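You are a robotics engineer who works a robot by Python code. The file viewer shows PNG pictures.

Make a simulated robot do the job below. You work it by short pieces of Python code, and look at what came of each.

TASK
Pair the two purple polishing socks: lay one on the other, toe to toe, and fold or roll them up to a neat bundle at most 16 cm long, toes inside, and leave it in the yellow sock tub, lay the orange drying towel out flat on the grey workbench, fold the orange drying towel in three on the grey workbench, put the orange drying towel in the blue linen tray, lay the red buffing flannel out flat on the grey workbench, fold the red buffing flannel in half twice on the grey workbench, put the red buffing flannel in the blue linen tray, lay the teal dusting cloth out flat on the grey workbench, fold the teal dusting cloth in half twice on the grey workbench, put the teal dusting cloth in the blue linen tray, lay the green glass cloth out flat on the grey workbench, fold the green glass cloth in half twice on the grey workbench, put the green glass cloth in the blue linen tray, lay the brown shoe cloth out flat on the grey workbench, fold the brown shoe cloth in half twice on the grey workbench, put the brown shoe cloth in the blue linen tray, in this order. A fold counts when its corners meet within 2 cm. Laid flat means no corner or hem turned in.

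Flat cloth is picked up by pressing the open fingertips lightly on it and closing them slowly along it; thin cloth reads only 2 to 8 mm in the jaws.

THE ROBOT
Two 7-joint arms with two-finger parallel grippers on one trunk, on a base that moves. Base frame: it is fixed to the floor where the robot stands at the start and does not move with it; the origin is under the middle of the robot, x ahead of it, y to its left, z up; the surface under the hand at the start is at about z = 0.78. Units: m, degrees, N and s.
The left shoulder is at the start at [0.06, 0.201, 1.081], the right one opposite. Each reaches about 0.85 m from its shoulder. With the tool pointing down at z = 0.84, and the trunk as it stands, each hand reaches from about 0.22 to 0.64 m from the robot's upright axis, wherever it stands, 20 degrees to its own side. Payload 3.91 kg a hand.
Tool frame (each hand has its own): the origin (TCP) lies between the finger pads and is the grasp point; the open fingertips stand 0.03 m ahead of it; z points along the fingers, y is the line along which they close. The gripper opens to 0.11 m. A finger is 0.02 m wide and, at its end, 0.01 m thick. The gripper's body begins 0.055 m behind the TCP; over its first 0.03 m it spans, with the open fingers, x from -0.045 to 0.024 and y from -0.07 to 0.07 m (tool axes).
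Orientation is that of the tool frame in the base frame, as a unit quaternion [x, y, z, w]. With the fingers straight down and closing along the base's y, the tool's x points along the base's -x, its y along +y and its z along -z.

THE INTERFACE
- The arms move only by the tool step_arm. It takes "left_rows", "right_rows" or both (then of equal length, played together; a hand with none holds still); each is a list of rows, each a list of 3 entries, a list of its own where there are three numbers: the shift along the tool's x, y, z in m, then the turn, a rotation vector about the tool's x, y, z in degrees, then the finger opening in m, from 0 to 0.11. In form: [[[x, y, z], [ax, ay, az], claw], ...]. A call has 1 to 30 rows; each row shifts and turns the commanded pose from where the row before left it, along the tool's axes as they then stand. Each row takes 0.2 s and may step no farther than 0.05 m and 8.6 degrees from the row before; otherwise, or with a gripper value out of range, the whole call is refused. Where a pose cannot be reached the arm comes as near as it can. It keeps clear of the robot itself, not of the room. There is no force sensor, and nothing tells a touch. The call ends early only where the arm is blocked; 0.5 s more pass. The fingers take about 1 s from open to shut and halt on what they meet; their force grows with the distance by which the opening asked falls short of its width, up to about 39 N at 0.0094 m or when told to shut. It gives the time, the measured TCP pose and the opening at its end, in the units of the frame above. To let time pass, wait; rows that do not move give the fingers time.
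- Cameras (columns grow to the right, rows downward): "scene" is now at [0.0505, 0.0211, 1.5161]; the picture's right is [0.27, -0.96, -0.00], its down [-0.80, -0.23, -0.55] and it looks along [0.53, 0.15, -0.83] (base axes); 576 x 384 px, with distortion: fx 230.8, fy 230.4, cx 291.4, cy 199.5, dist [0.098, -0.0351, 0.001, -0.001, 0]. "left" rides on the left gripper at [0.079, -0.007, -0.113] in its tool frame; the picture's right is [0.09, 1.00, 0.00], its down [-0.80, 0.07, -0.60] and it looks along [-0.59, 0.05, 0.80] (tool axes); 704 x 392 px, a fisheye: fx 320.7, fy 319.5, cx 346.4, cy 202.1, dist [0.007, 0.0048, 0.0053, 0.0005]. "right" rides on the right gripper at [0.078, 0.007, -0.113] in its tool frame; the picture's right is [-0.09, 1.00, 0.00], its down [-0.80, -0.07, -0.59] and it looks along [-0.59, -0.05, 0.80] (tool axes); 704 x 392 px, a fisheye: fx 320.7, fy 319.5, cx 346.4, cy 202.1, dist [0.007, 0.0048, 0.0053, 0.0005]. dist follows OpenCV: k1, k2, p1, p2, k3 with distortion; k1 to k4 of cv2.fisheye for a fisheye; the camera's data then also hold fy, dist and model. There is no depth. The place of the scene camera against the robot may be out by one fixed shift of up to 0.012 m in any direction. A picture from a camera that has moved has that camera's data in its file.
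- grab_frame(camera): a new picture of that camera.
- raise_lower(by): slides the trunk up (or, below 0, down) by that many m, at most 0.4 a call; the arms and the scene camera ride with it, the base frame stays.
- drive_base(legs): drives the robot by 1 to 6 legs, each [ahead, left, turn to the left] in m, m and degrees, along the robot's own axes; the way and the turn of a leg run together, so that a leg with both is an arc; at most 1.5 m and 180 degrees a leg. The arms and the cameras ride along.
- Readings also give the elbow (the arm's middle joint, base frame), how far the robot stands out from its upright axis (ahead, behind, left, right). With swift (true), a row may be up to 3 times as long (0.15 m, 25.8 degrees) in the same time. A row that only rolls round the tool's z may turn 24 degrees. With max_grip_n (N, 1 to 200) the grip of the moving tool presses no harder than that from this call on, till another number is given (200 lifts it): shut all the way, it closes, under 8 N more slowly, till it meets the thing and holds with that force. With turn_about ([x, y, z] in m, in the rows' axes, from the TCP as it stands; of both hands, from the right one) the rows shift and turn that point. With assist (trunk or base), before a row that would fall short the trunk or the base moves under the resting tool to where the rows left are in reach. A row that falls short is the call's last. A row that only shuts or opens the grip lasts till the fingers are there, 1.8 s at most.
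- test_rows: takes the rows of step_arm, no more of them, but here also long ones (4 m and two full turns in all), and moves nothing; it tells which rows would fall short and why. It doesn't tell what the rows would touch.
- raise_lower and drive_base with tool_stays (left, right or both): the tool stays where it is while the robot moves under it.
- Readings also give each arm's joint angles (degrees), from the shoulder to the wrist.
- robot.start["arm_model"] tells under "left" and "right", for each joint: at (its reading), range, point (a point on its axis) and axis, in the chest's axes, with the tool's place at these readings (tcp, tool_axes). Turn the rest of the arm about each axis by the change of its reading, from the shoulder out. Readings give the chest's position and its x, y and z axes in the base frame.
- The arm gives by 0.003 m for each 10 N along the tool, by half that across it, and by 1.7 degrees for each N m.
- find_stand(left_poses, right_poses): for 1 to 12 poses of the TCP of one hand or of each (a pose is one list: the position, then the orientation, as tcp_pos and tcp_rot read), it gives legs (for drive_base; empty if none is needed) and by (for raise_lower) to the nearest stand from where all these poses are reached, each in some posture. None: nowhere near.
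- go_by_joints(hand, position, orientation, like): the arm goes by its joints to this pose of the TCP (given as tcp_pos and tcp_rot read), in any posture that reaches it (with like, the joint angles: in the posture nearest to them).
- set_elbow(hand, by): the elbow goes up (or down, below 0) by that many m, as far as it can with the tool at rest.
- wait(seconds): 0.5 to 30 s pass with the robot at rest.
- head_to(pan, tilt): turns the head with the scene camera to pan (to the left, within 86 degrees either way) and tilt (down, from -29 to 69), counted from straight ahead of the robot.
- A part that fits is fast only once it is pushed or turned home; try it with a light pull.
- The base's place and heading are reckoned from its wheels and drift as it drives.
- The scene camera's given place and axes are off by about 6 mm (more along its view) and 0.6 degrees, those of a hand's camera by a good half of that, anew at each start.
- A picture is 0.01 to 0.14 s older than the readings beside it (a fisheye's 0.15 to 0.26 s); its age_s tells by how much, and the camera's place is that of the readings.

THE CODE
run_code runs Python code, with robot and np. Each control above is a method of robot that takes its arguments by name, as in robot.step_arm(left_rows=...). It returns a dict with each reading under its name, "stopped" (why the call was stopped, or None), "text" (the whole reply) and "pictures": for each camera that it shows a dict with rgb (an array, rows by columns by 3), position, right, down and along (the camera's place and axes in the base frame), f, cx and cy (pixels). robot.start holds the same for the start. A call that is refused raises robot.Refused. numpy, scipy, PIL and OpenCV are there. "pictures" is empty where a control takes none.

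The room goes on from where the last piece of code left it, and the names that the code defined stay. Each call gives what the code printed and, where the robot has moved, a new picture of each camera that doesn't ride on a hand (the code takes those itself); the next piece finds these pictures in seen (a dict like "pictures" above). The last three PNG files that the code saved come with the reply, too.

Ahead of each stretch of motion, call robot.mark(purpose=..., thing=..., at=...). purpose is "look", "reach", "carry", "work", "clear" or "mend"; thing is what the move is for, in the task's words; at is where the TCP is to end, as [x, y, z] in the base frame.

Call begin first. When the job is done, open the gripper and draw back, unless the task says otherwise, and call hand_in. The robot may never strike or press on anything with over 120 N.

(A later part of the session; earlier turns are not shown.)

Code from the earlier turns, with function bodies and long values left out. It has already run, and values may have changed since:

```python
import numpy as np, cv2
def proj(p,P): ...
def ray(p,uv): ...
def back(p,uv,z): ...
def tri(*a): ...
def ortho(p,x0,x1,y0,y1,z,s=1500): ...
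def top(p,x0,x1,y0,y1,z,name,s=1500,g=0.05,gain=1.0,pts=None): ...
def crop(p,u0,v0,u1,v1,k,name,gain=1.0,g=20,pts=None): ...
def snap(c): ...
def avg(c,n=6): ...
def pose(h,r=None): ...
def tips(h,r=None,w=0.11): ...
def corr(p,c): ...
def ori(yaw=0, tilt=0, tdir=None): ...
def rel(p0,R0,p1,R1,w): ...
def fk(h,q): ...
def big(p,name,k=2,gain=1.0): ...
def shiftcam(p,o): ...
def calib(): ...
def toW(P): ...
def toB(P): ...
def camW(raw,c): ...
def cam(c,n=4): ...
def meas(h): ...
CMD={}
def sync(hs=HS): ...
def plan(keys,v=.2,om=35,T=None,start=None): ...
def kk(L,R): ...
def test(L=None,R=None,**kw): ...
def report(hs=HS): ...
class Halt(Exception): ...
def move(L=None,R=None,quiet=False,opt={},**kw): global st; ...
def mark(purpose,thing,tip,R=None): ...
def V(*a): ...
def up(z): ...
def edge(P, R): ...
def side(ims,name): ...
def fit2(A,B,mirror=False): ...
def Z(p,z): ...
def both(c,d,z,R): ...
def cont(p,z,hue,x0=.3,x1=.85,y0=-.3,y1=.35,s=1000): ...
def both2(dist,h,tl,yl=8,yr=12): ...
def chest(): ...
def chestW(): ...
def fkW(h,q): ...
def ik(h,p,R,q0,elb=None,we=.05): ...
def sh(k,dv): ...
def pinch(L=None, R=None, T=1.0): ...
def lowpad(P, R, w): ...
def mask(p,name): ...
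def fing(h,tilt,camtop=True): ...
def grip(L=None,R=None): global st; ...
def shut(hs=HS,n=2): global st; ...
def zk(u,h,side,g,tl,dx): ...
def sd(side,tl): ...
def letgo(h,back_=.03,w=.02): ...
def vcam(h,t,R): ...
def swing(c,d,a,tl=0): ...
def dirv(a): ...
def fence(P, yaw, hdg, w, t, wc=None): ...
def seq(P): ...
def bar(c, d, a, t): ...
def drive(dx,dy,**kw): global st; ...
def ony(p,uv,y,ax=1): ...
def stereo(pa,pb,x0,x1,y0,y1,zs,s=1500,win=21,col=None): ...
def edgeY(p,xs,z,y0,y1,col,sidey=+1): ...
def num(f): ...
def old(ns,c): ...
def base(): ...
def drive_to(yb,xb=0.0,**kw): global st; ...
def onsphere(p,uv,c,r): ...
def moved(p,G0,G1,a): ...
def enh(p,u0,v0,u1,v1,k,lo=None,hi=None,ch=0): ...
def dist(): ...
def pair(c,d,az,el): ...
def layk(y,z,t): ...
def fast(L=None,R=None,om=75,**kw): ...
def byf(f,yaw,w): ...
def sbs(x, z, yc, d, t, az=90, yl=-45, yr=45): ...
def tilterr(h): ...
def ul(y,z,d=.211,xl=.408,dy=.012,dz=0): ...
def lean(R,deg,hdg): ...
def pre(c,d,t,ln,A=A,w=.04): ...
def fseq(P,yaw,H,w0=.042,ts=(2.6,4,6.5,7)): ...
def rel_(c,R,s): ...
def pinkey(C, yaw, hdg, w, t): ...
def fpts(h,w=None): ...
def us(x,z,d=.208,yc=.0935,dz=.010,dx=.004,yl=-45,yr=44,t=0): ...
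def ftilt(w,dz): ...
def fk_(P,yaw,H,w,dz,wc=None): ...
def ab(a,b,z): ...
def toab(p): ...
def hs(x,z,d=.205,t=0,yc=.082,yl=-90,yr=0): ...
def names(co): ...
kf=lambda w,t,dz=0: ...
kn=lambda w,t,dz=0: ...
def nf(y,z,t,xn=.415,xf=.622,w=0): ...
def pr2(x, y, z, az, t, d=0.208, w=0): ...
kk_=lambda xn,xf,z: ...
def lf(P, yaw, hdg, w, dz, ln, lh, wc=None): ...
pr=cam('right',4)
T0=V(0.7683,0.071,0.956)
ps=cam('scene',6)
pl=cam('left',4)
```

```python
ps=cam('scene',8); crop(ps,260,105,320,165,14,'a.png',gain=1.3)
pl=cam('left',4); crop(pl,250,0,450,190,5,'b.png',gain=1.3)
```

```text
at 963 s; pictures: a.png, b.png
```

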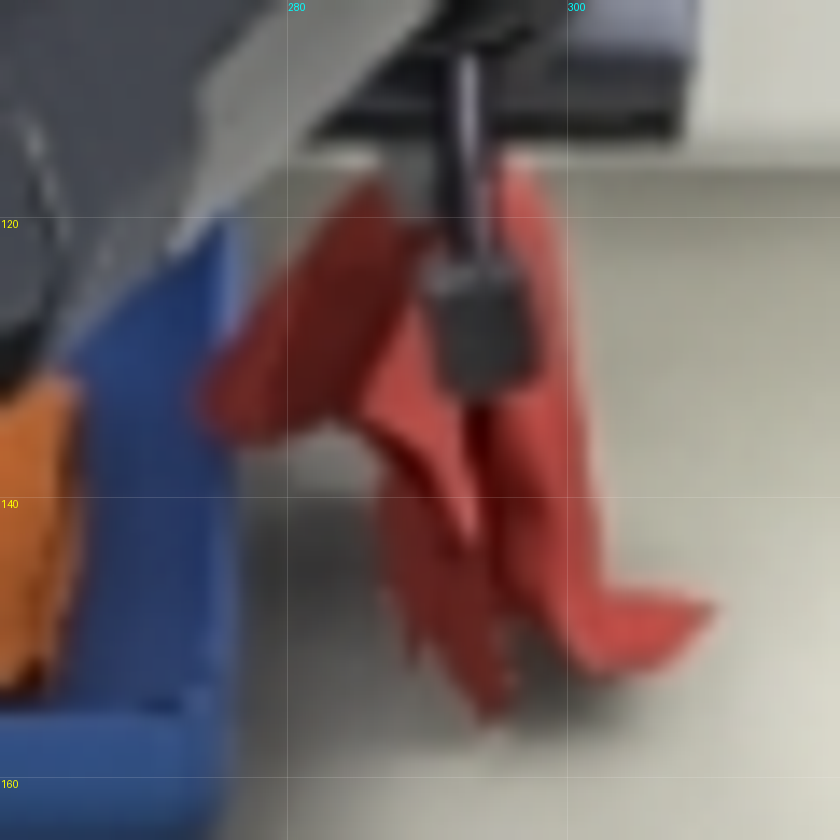

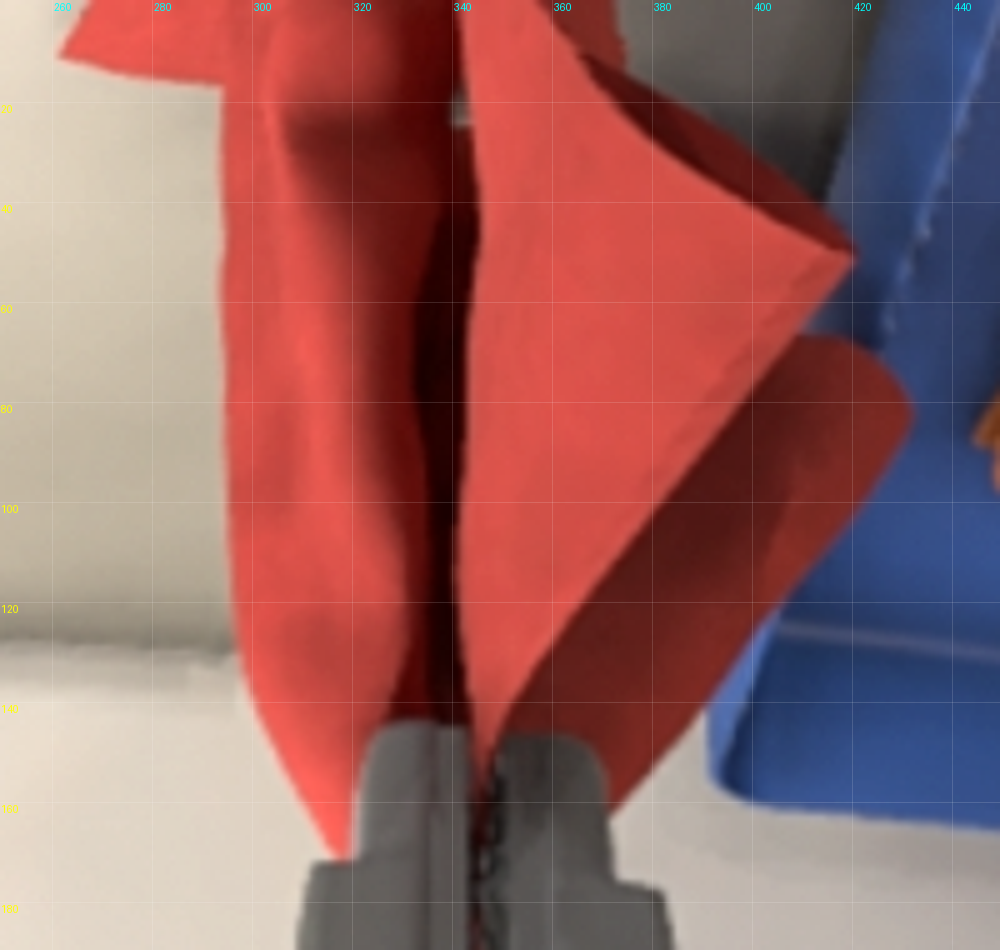

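```python
for j in robot.start['arm_model']['left']['joints'] if 'joints' in robot.start['arm_model']['left'] else []: print(j)
mark('mend','red buffing flannel',V(0.43,0.12,0.81),ori(0,10,0))
drive_to(0.12); sync(); print(base())
y=CMD['left'][0][1] if isinstance(CMD['left'],(tuple,list)) else 0.107
print(CMD['left'])
K=[(V(0.70,0.11,0.945),ori(0,28,0),0),(V(0.60,0.115,0.905),ori(0,22,0),0),(V(0.50,0.12,0.87),ori(0,15,0),0)]
if test(K,None,v=0.15): move(K,None,v=0.15)
ps=cam('scene',8); crop(ps,250,130,340,240,8,'a.png',gain=1.2)
pl=cam('left',4); big(pl,'b.png',2)
pr=cam('right',4); big(pr,'c.png',2)
```

```text
stopped None t 964.7 base [-0.0056  0.1203  0.2   ]
left tip [0.7631 0.1074 0.9582] err mm [0. 0. 0.] deg 0.0 w 0.002 q [-22.4, 73.0, -2.9, 35.6, -33.0, 51.0, 32.6] elb [0.36 0.24 1.22]
right tip [ 0.4442 -0.1323  0.9196] err mm [0. 0. 0.] deg 0.0 w 0.0398 q [30.2, 31.3, 35.3, 106.1, -46.2, 57.8, -14.6] elb [ 0.21 -0.27  1.32]
(np.float64(-0.005594917584244782), np.float64(0.12032820491150652), 0.20000000000000107)
(array([0.7631, 0.1074, 0.9582]), Rotation.from_matrix(array([[-0.848 ,  0.0013,  0.53  ],
                            [ 0.0016,  1.    ,  0.0001],
                            [-0.53  ,  0.001 , -0.848 ]])), 0.0)
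test 11 every row is in reach
t 967.4 rows 11
left tip [0.4992 0.1213 0.8681] err mm [-0.8  1.3 -1.9] deg 0.3 w 0.002 q [-34.7, 51.5, -10.2, 97.9, -33.6, 31.2, 54.8] elb [0.27 0.25 1.33]
at 968 s; pictures: scene, a.png, b.png, c.png
```

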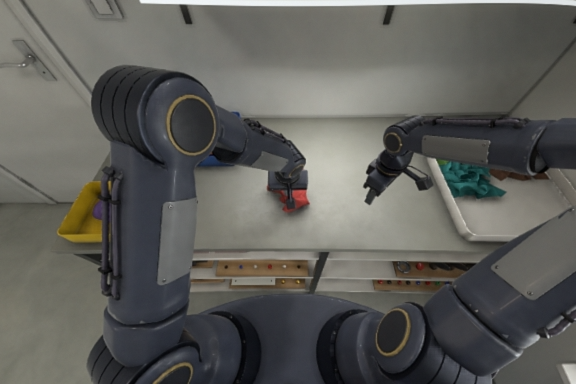

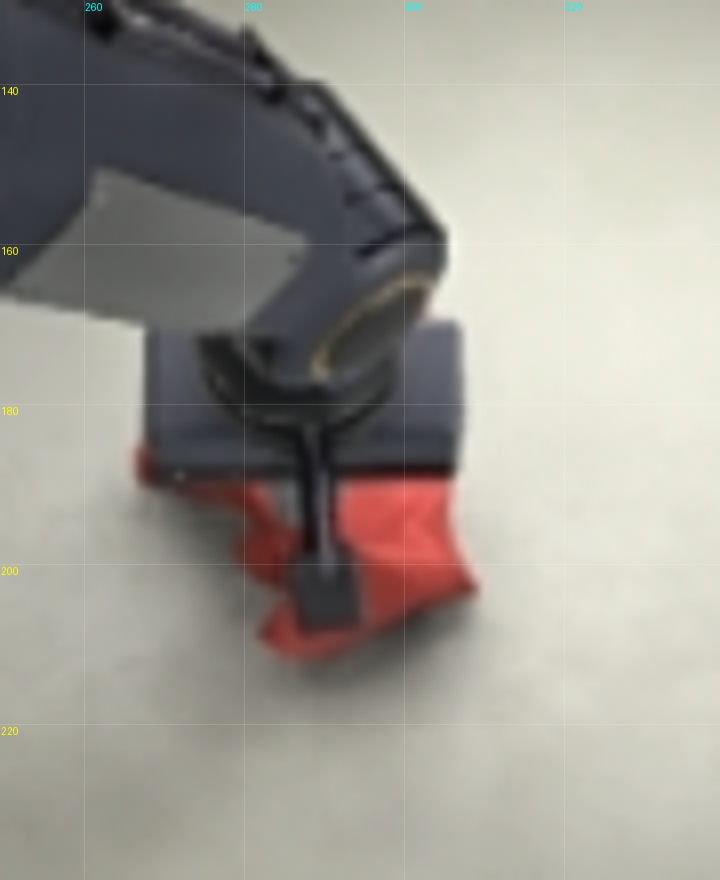

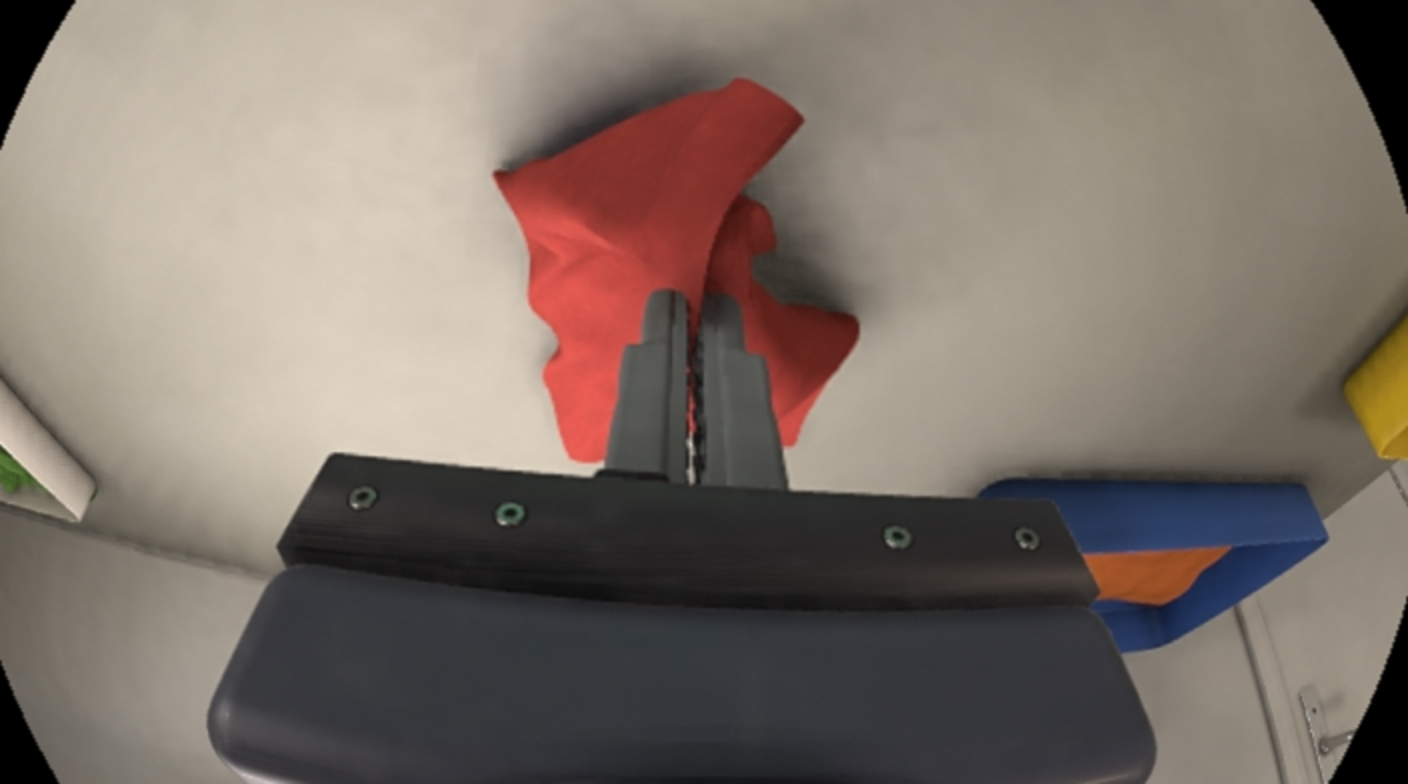

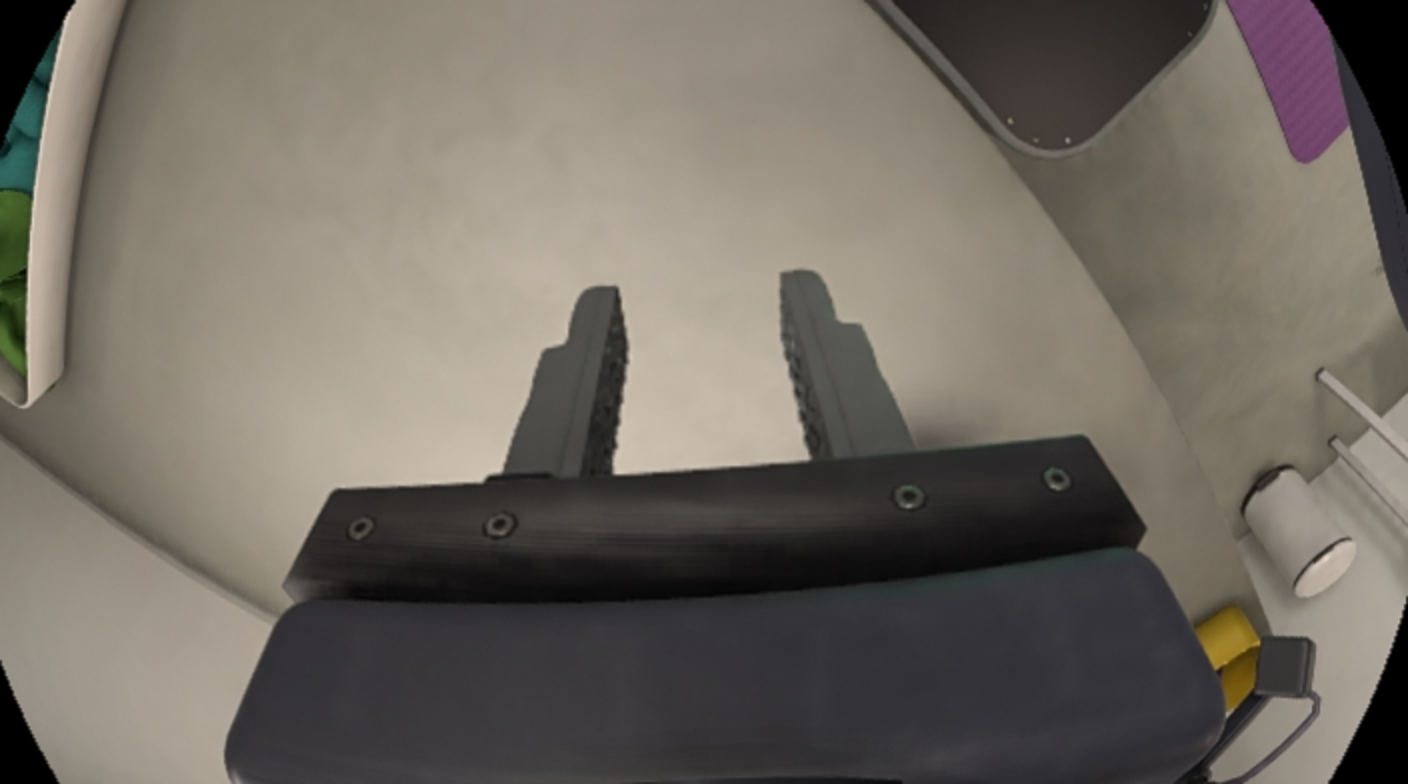

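```python
KL=[(V(0.455,0.12,0.84),ori(0,20,0),0),(V(0.415,0.12,0.815),ori(0,24,0),0)]
KR=[(V(0.52,-0.07,0.90),ori(65,0),0.036),(V(0.58,0.0,0.875),ori(85,0),0.033)]
if test(KL,KR,v=0.15): move(KL,KR,v=0.15)
ps=cam('scene',8); crop(ps,250,150,340,260,8,'a.png',gain=1.2)
pl=cam('left',4); big(pl,'b.png',2)
pr=cam('right',4); big(pr,'c.png',2)
```

```text
test 8 every row is in reach
t 969.9 rows 8
left tip [0.4148 0.1208 0.814 ] err mm [-0.2  0.8 -1. ] deg 0.2 w 0.002 q [-64.5, 64.2, -35.7, 119.0, -35.6, -1.3, 79.2] elb [0.19 0.11 1.32]
right tip [0.5801 0.0013 0.8749] err mm [ 0.1  1.3 -0.1] deg 0.2 w 0.0335 q [10.5, 61.1, 37.0, 72.6, -56.3, 70.0, -45.1] elb [ 0.35 -0.19  1.22]
at 970 s; pictures: scene, a.png, b.png, c.png
```

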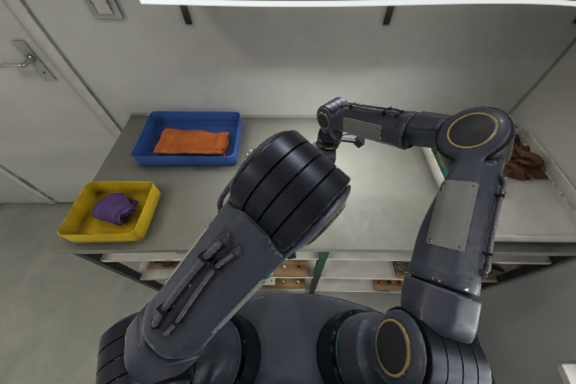

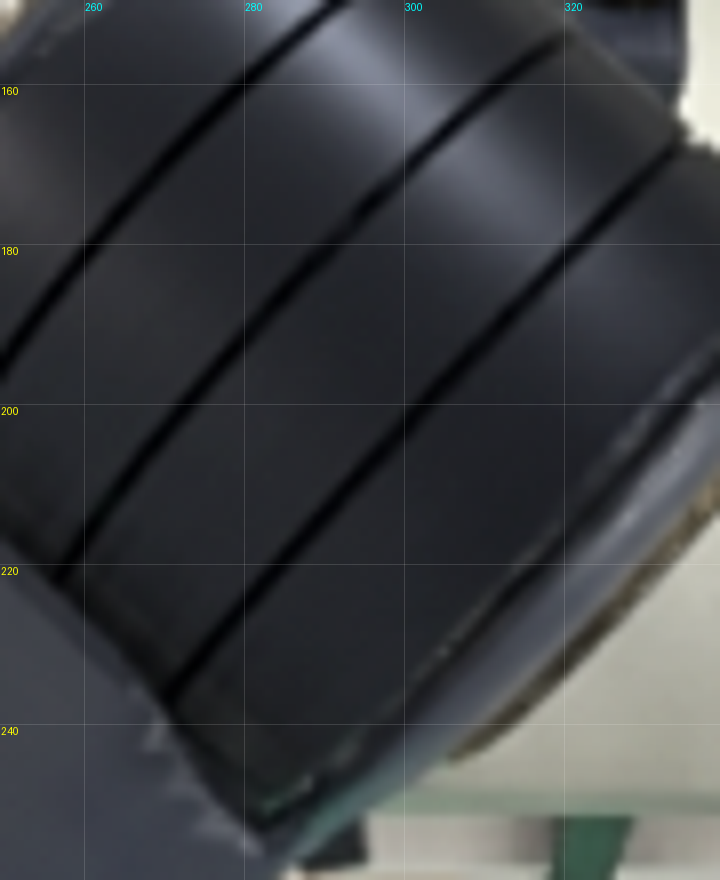

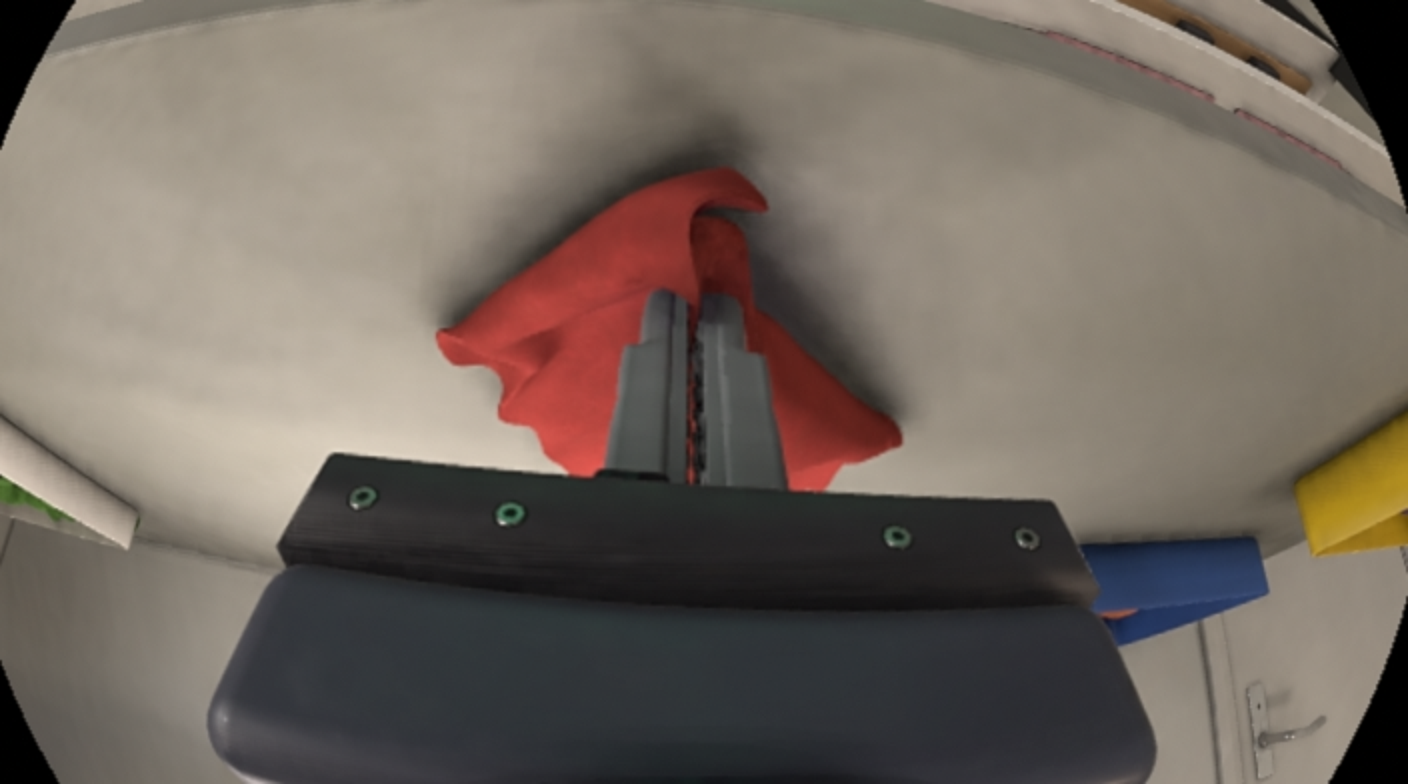

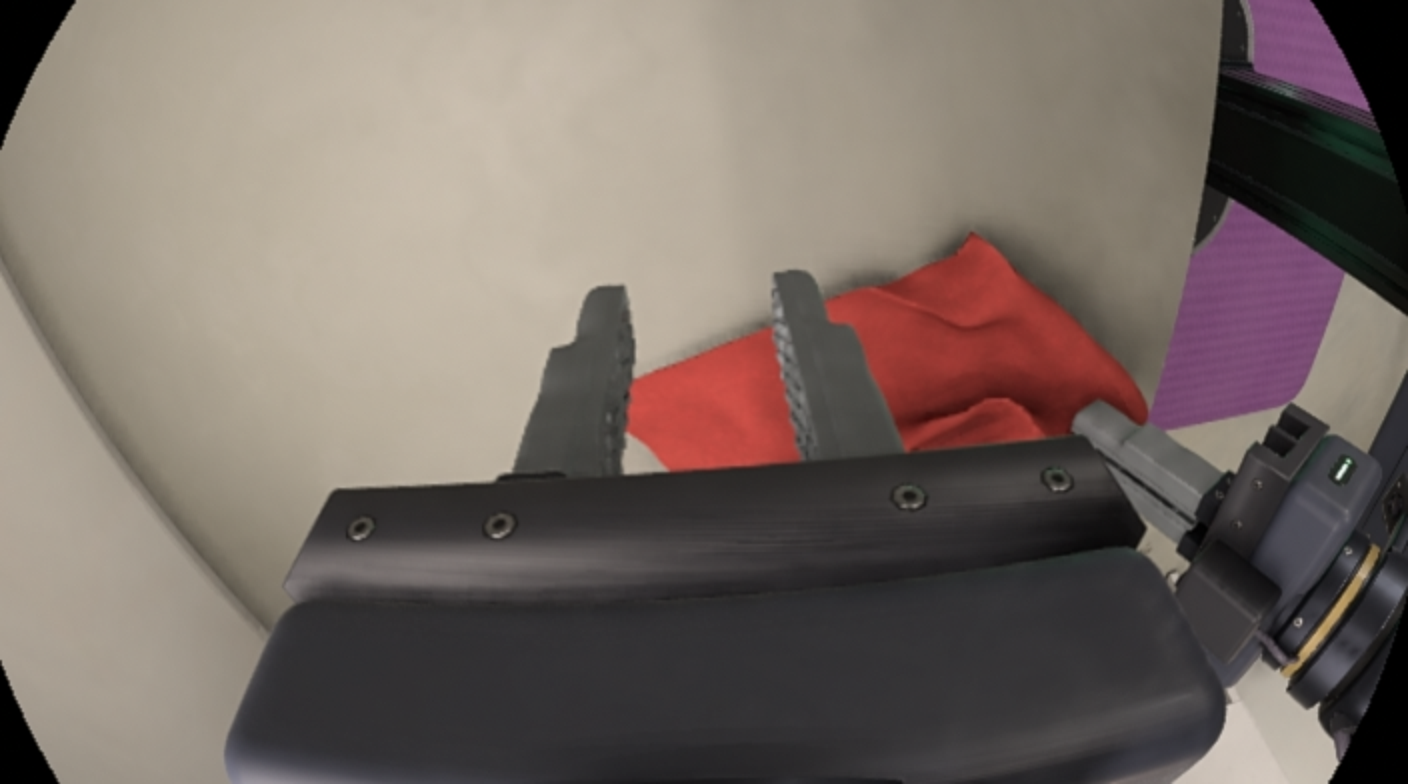

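```python
i1=top(pl,0.36,0.70,-0.03,0.27,0.785,None,s=2000,g=0.05,gain=1.2); i2=top(pr,0.36,0.70,-0.03,0.27,0.785,None,s=2000,g=0.05,gain=1.2)
side([i1,i2],'a.png')
crop(pr,300,100,590,245,4,'b.png',gain=1.3)
print(robot.start['arm_model']['left'])
```

```text
{'at': [-16.48, 26.43, -0.41, 82.42, -19.55, 77.59, 21.41], 'range': [[-129.0, 129.0], [-84.0, 118.0], [-147.0, 147.0], [2.0, 152.0], [-164.0, 164.0], [-115.0, 115.0], [-172.0, 172.0]], 'point': [[0.0581, 0.1466, -0.1509], [0.0578, 0.2019, 0.0003], [0.1009, 0.221, 0.09], [0.2014, 0.2657, 0.2995], [0.2923, 0.2301, 0.2783], [0.4853, 0.1544, 0.2334], [0.4856, 0.1544, 0.1634]], 'axis': [[-0.0019, 0.3433, 0.9392], [0.2844, 0.9006, -0.3286], [-0.4251, -0.1888, -0.8853], [0.2782, 0.9034, -0.3262], [-0.9099, 0.3567, 0.2118], [0.3651, 0.931, 0.0008], [-0.0032, 0.0004, 1.0]], 'slides': [False, False, False, False, False, False, False], 'tcp': [0.486, 0.1543, 0.0284], 'tool_axes': [[-1.0, 0.0001, -0.0032], [0.0001, 1.0, -0.0004], [0.0032, -0.0004, -1.0]]}
at 970 s; pictures: a.png, b.png
```

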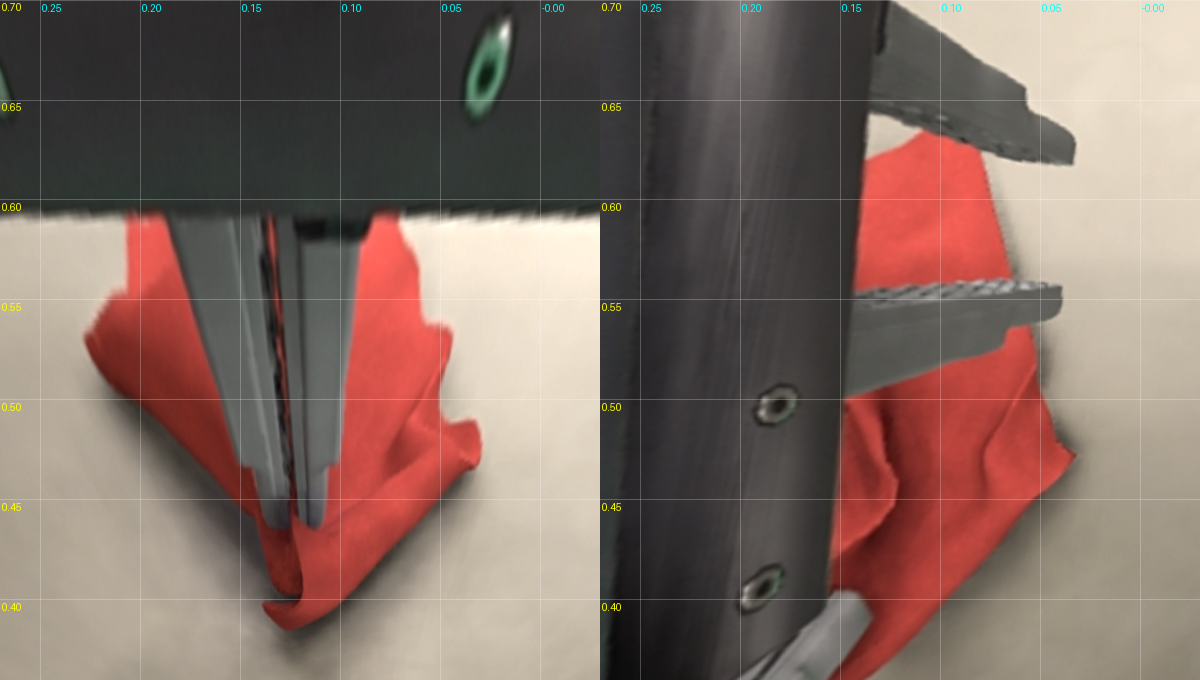

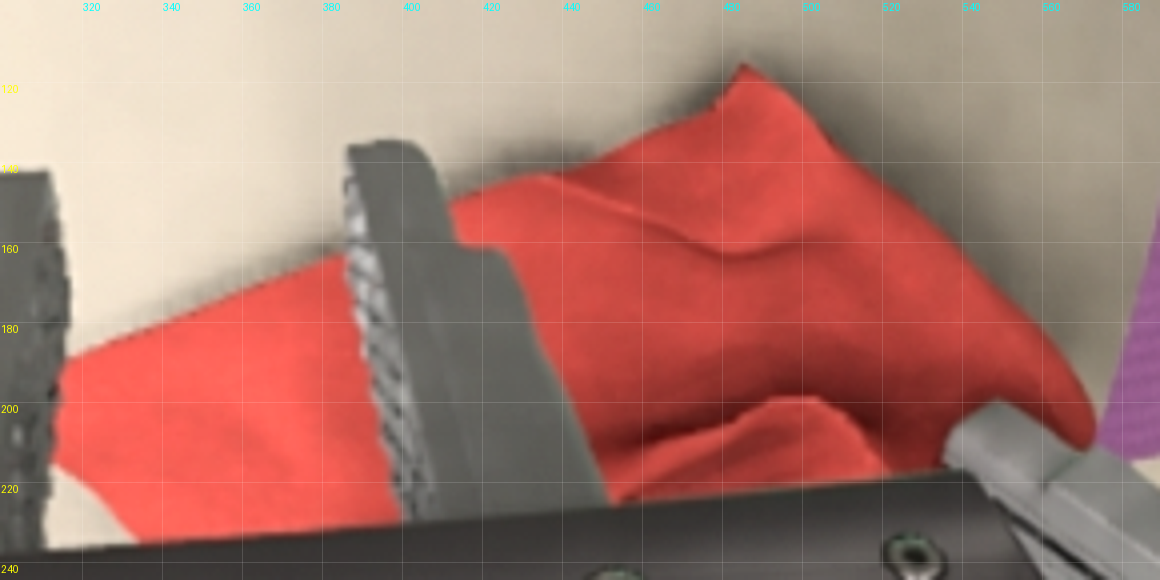

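```python
KL=[(V(0.415,0.12,0.815),ori(0,20,0),0.03),(V(0.425,0.125,0.86),ori(-10,10,0),0.033),(V(0.50,0.17,0.90),ori(-50,0),0.033),(V(0.55,0.17,0.90),ori(-85,0),0.033)]
if test(KL,None,v=0.2,om=60):
    mark('mend','red buffing flannel',KL[-1][0],KL[-1][1]); fast(KL,None,om=60)
ps=cam('scene',8); crop(ps,240,150,340,250,8,'a.png',gain=1.2)
pl=cam('left',4); big(pl,'b.png',2)
top(pl,0.36,0.70,-0.03,0.27,0.785,'c.png',s=3000,g=0.02,gain=1.2)
```

```text
test 16 every row is in reach
test 10 every row is in reach
t 972.9 rows 10
left tip [0.5508 0.1729 0.8986] err mm [ 0.8  2.9 -1.4] deg 0.3 w 0.0328 q [-6.5, 55.8, 20.2, 75.4, -40.0, 64.5, -43.7] elb [0.34 0.36 1.27]
at 973 s; pictures: scene, a.png, b.png, c.png
```

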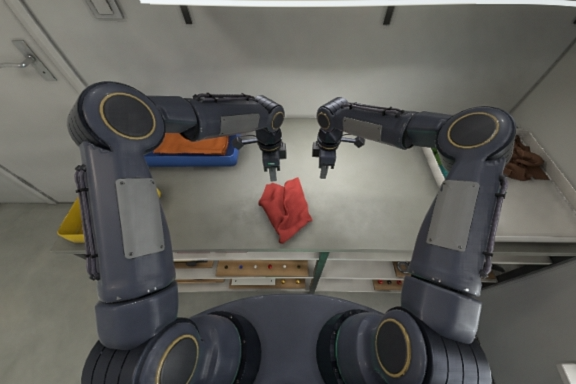

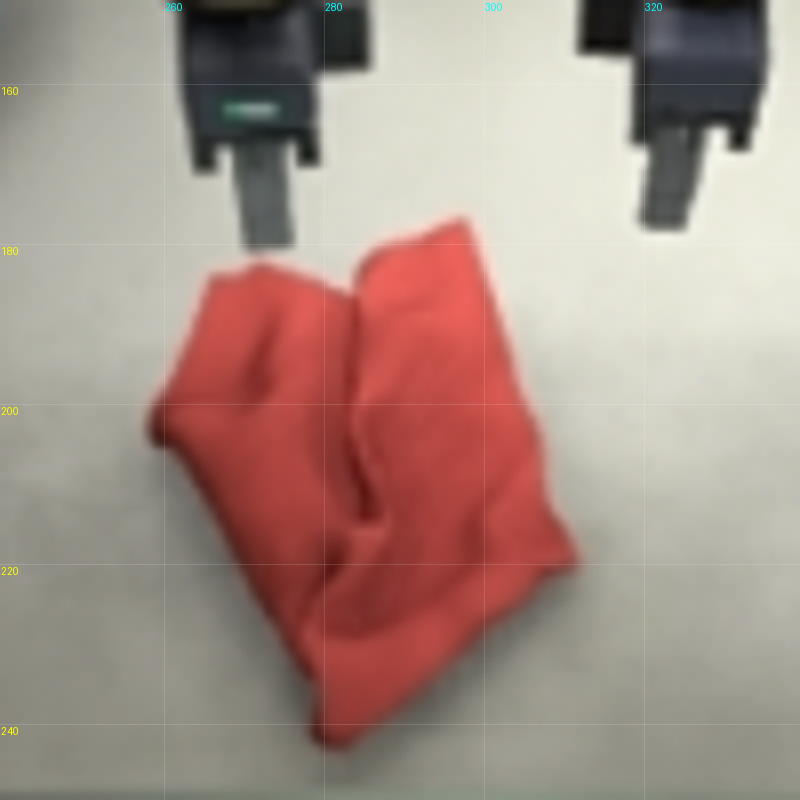

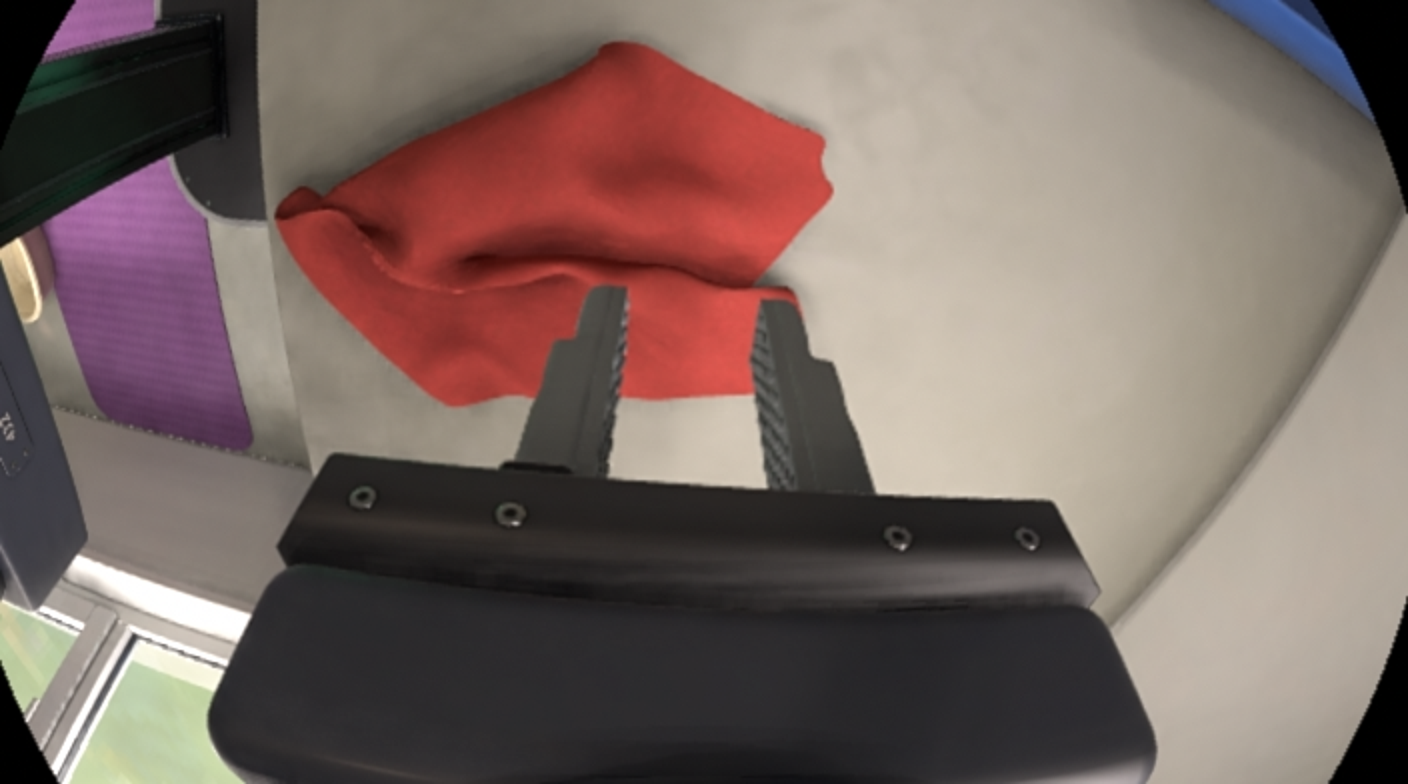

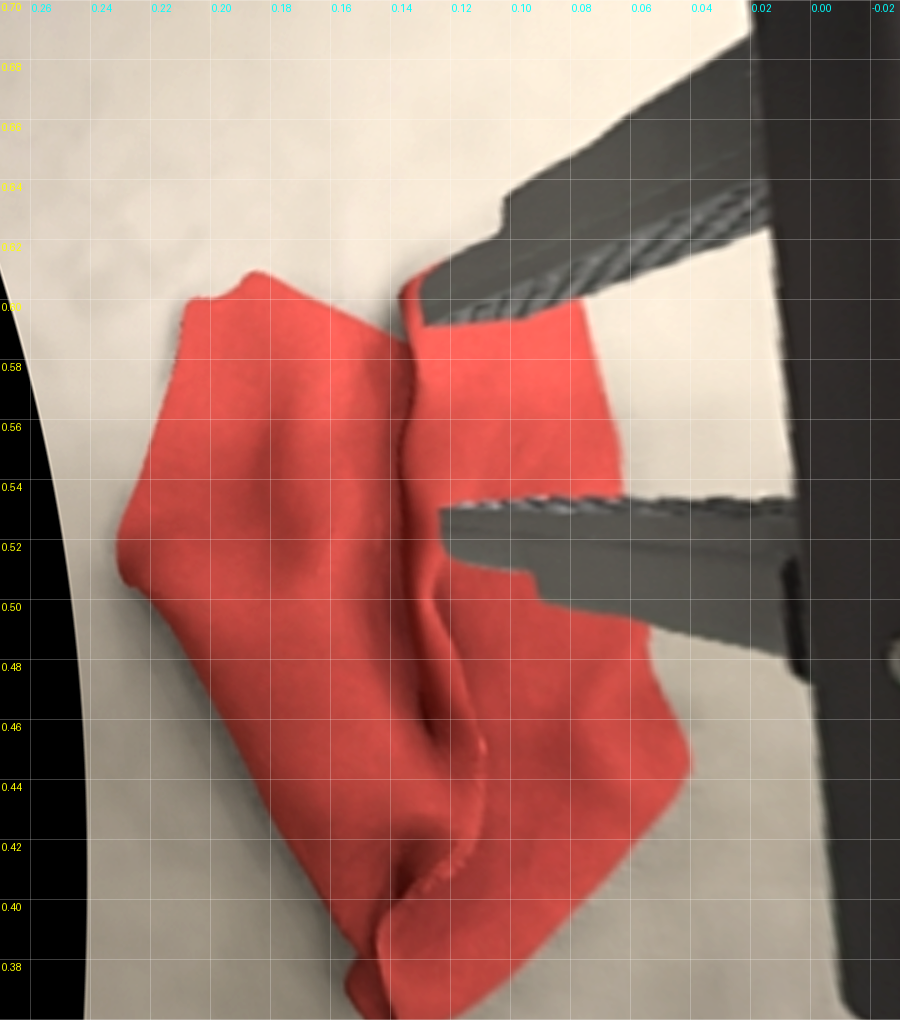

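```python
pr=cam('right',4)
crop(pl,330,20,440,160,8,'a.png',gain=1.2)
i1=top(pl,0.54,0.66,0.13,0.25,0.782,None,s=5000,g=0.01,gain=1.1); i2=top(ps,0.54,0.68,0.04,0.25,0.782,None,s=4300,g=0.02,gain=1.1)
side([i1,i2],'b.png')
big(pr,'c.png',2)
```

```text
at 973 s; pictures: a.png, b.png, c.png
```

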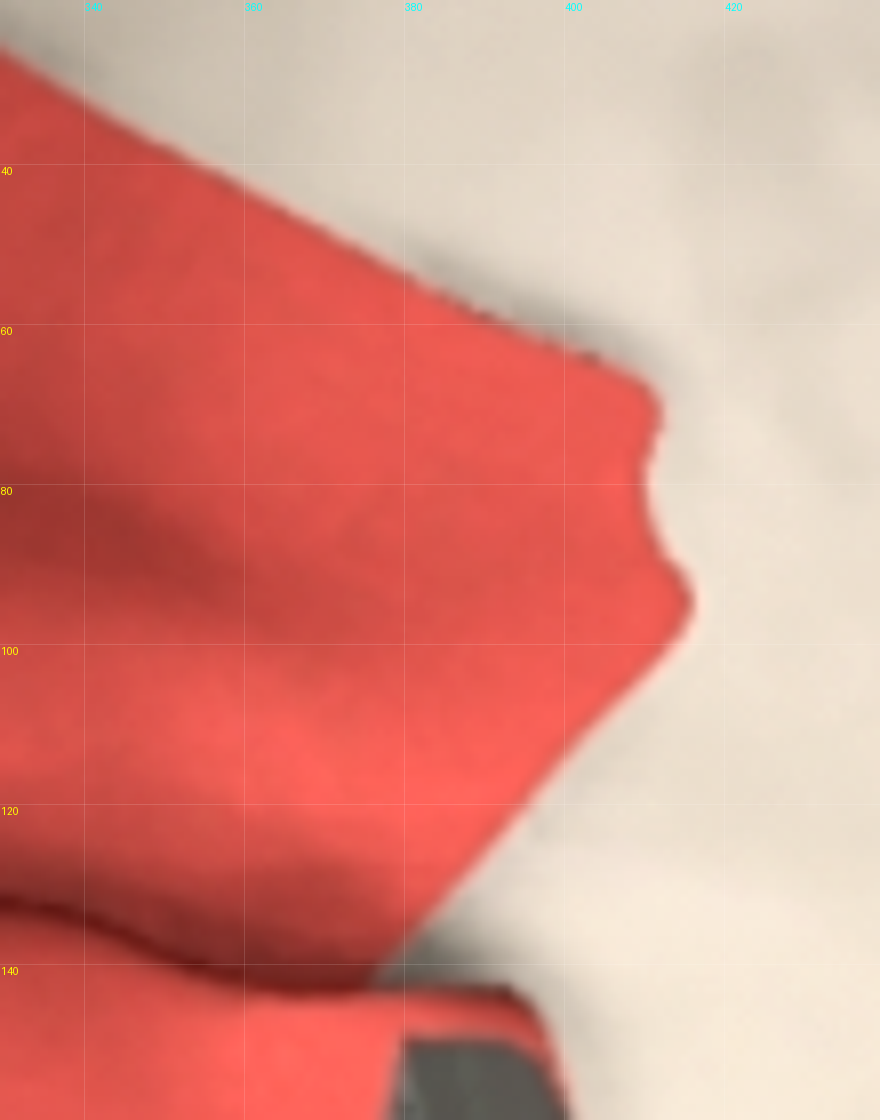

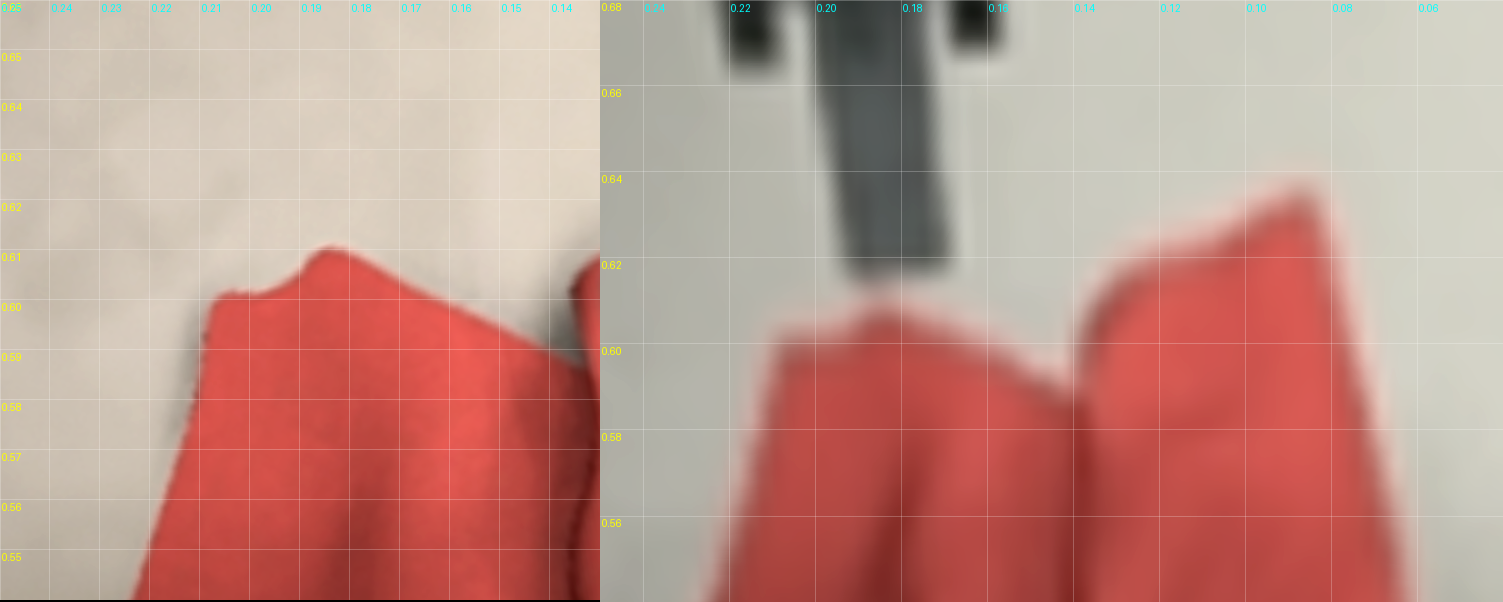

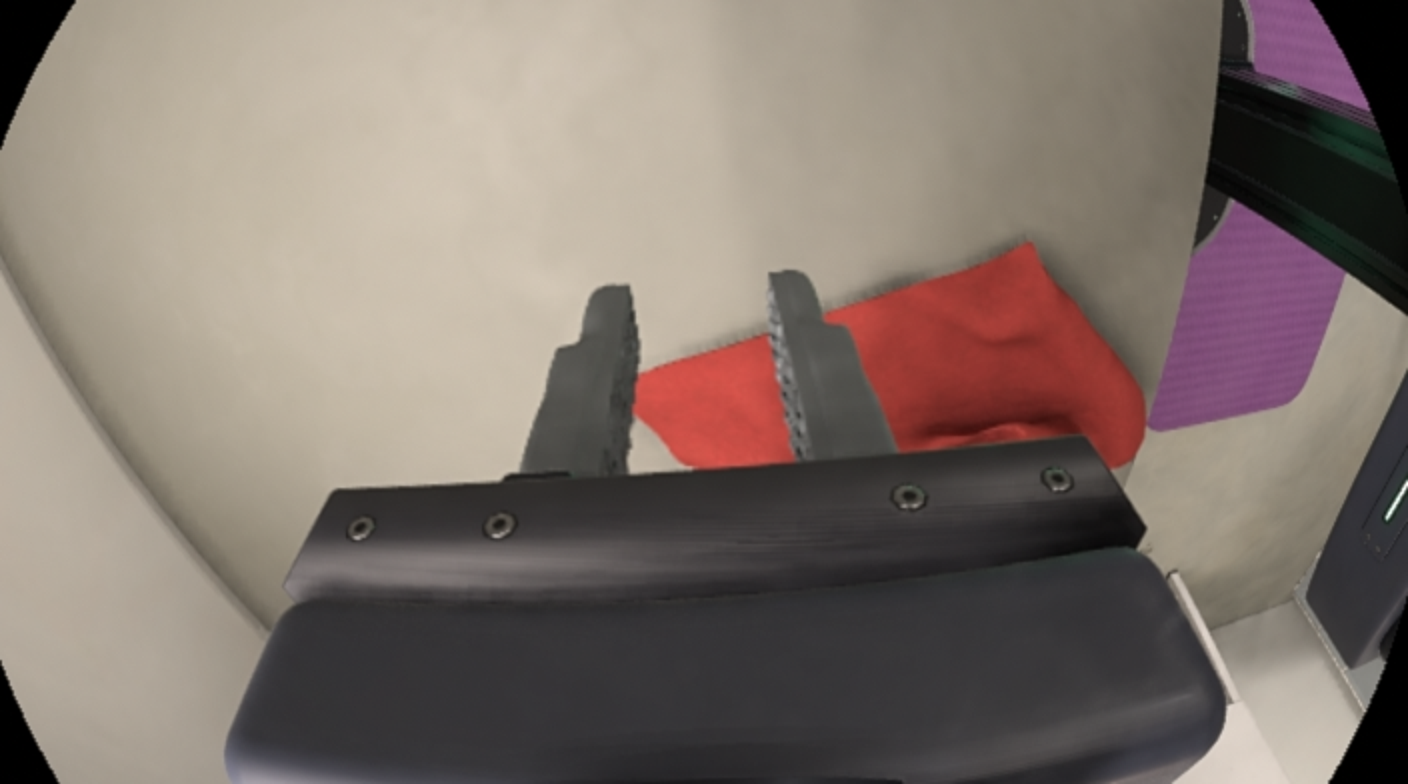

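```python
KR=[(V(0.598,0.06,0.845),ori(105,0),0.033),(V(0.606,0.095,0.812),ori(115,0),0.033)]
KL=[(V(0.56,0.215,0.875),ori(-95,0),0.033),(V(0.575,0.25,0.85),ori(-105,0),0.033)]
if test(KL,KR,v=0.15):
    mark('mend','red buffing flannel',V(0.606,0.10,0.78),ori(115,0)); move(KL,KR,v=0.15)
pr=cam('right',4); big(pr,'a.png',2)
top(pr,0.54,0.68,0.03,0.17,0.782,'b.png',s=5000,g=0.01,gain=1.1)
```

```text
test 6 every row is in reach
t 975.3 rows 6
left tip [0.574  0.2496 0.8512] err mm [-1.  -0.4  1.2] deg 0.3 w 0.0328 q [4.6, 58.9, 21.5, 74.5, -45.0, 60.7, -70.5] elb [0.35 0.4  1.24]
right tip [0.6053 0.0938 0.8129] err mm [-0.7 -1.2  0.9] deg 0.4 w 0.0335 q [1.1, 77.7, 38.4, 56.7, -62.3, 71.4, -71.3] elb [ 0.39 -0.11  1.15]
at 975 s; pictures: scene, a.png, b.png
```

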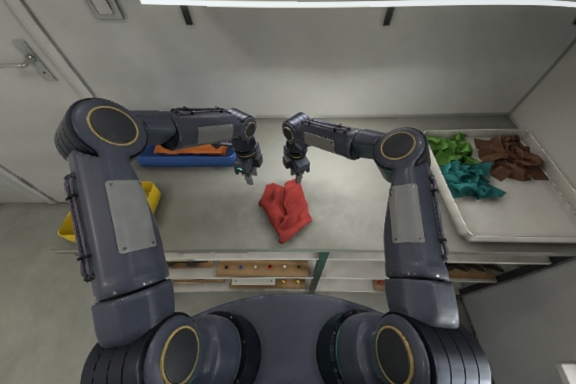

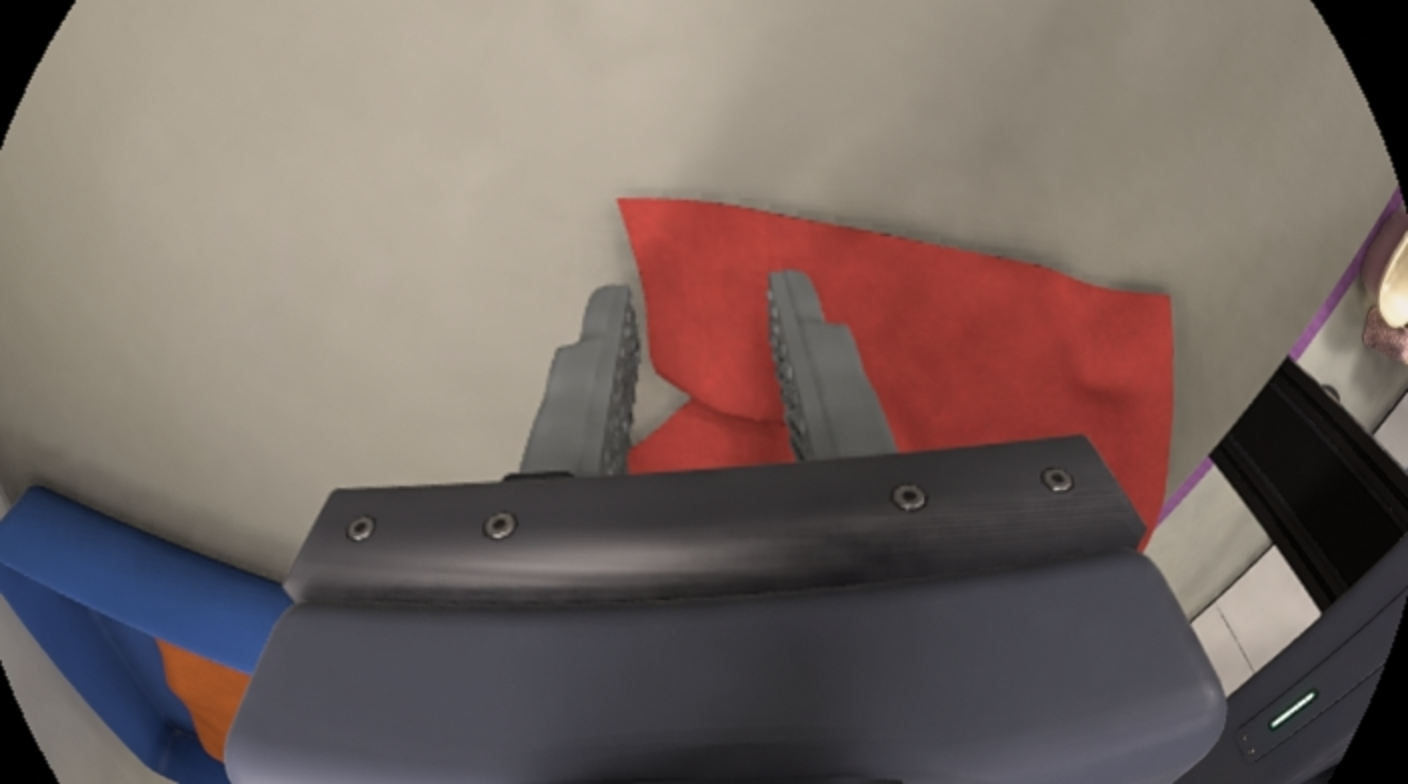

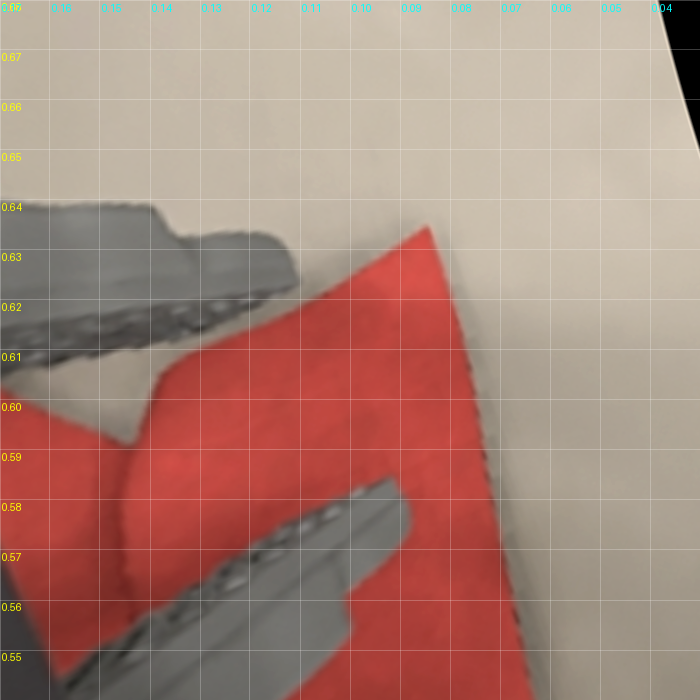

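```python
R_=ori(115,0); P_=V(0.6060,0.0985,0.7765)
move(None,[(P_+V(0,0,0.012),R_,0.033),(P_,R_,0.033)],v=0.07,quiet=True)
move(None,[(P_,R_,0)],T=[1.3])
w=meas('right'); print(w)
```

```text
t 980.7 rows 8
right tip [0.6065 0.1001 0.782 ] err mm [0.5 1.6 5.5] deg 0.4 w 0.0022 q [0.6, 81.0, 36.5, 55.1, -63.1, 68.6, -71.0] elb [ 0.39 -0.1   1.13]
(array([0.6065, 0.1001, 0.782 ]), Rotation.from_matrix(array([[ 0.4223, -0.9064,  0.0036],
                            [-0.9064, -0.4223, -0.0052],
                            [ 0.0062, -0.0011, -1.    ]])))
at 981 s; pictures: scene
```

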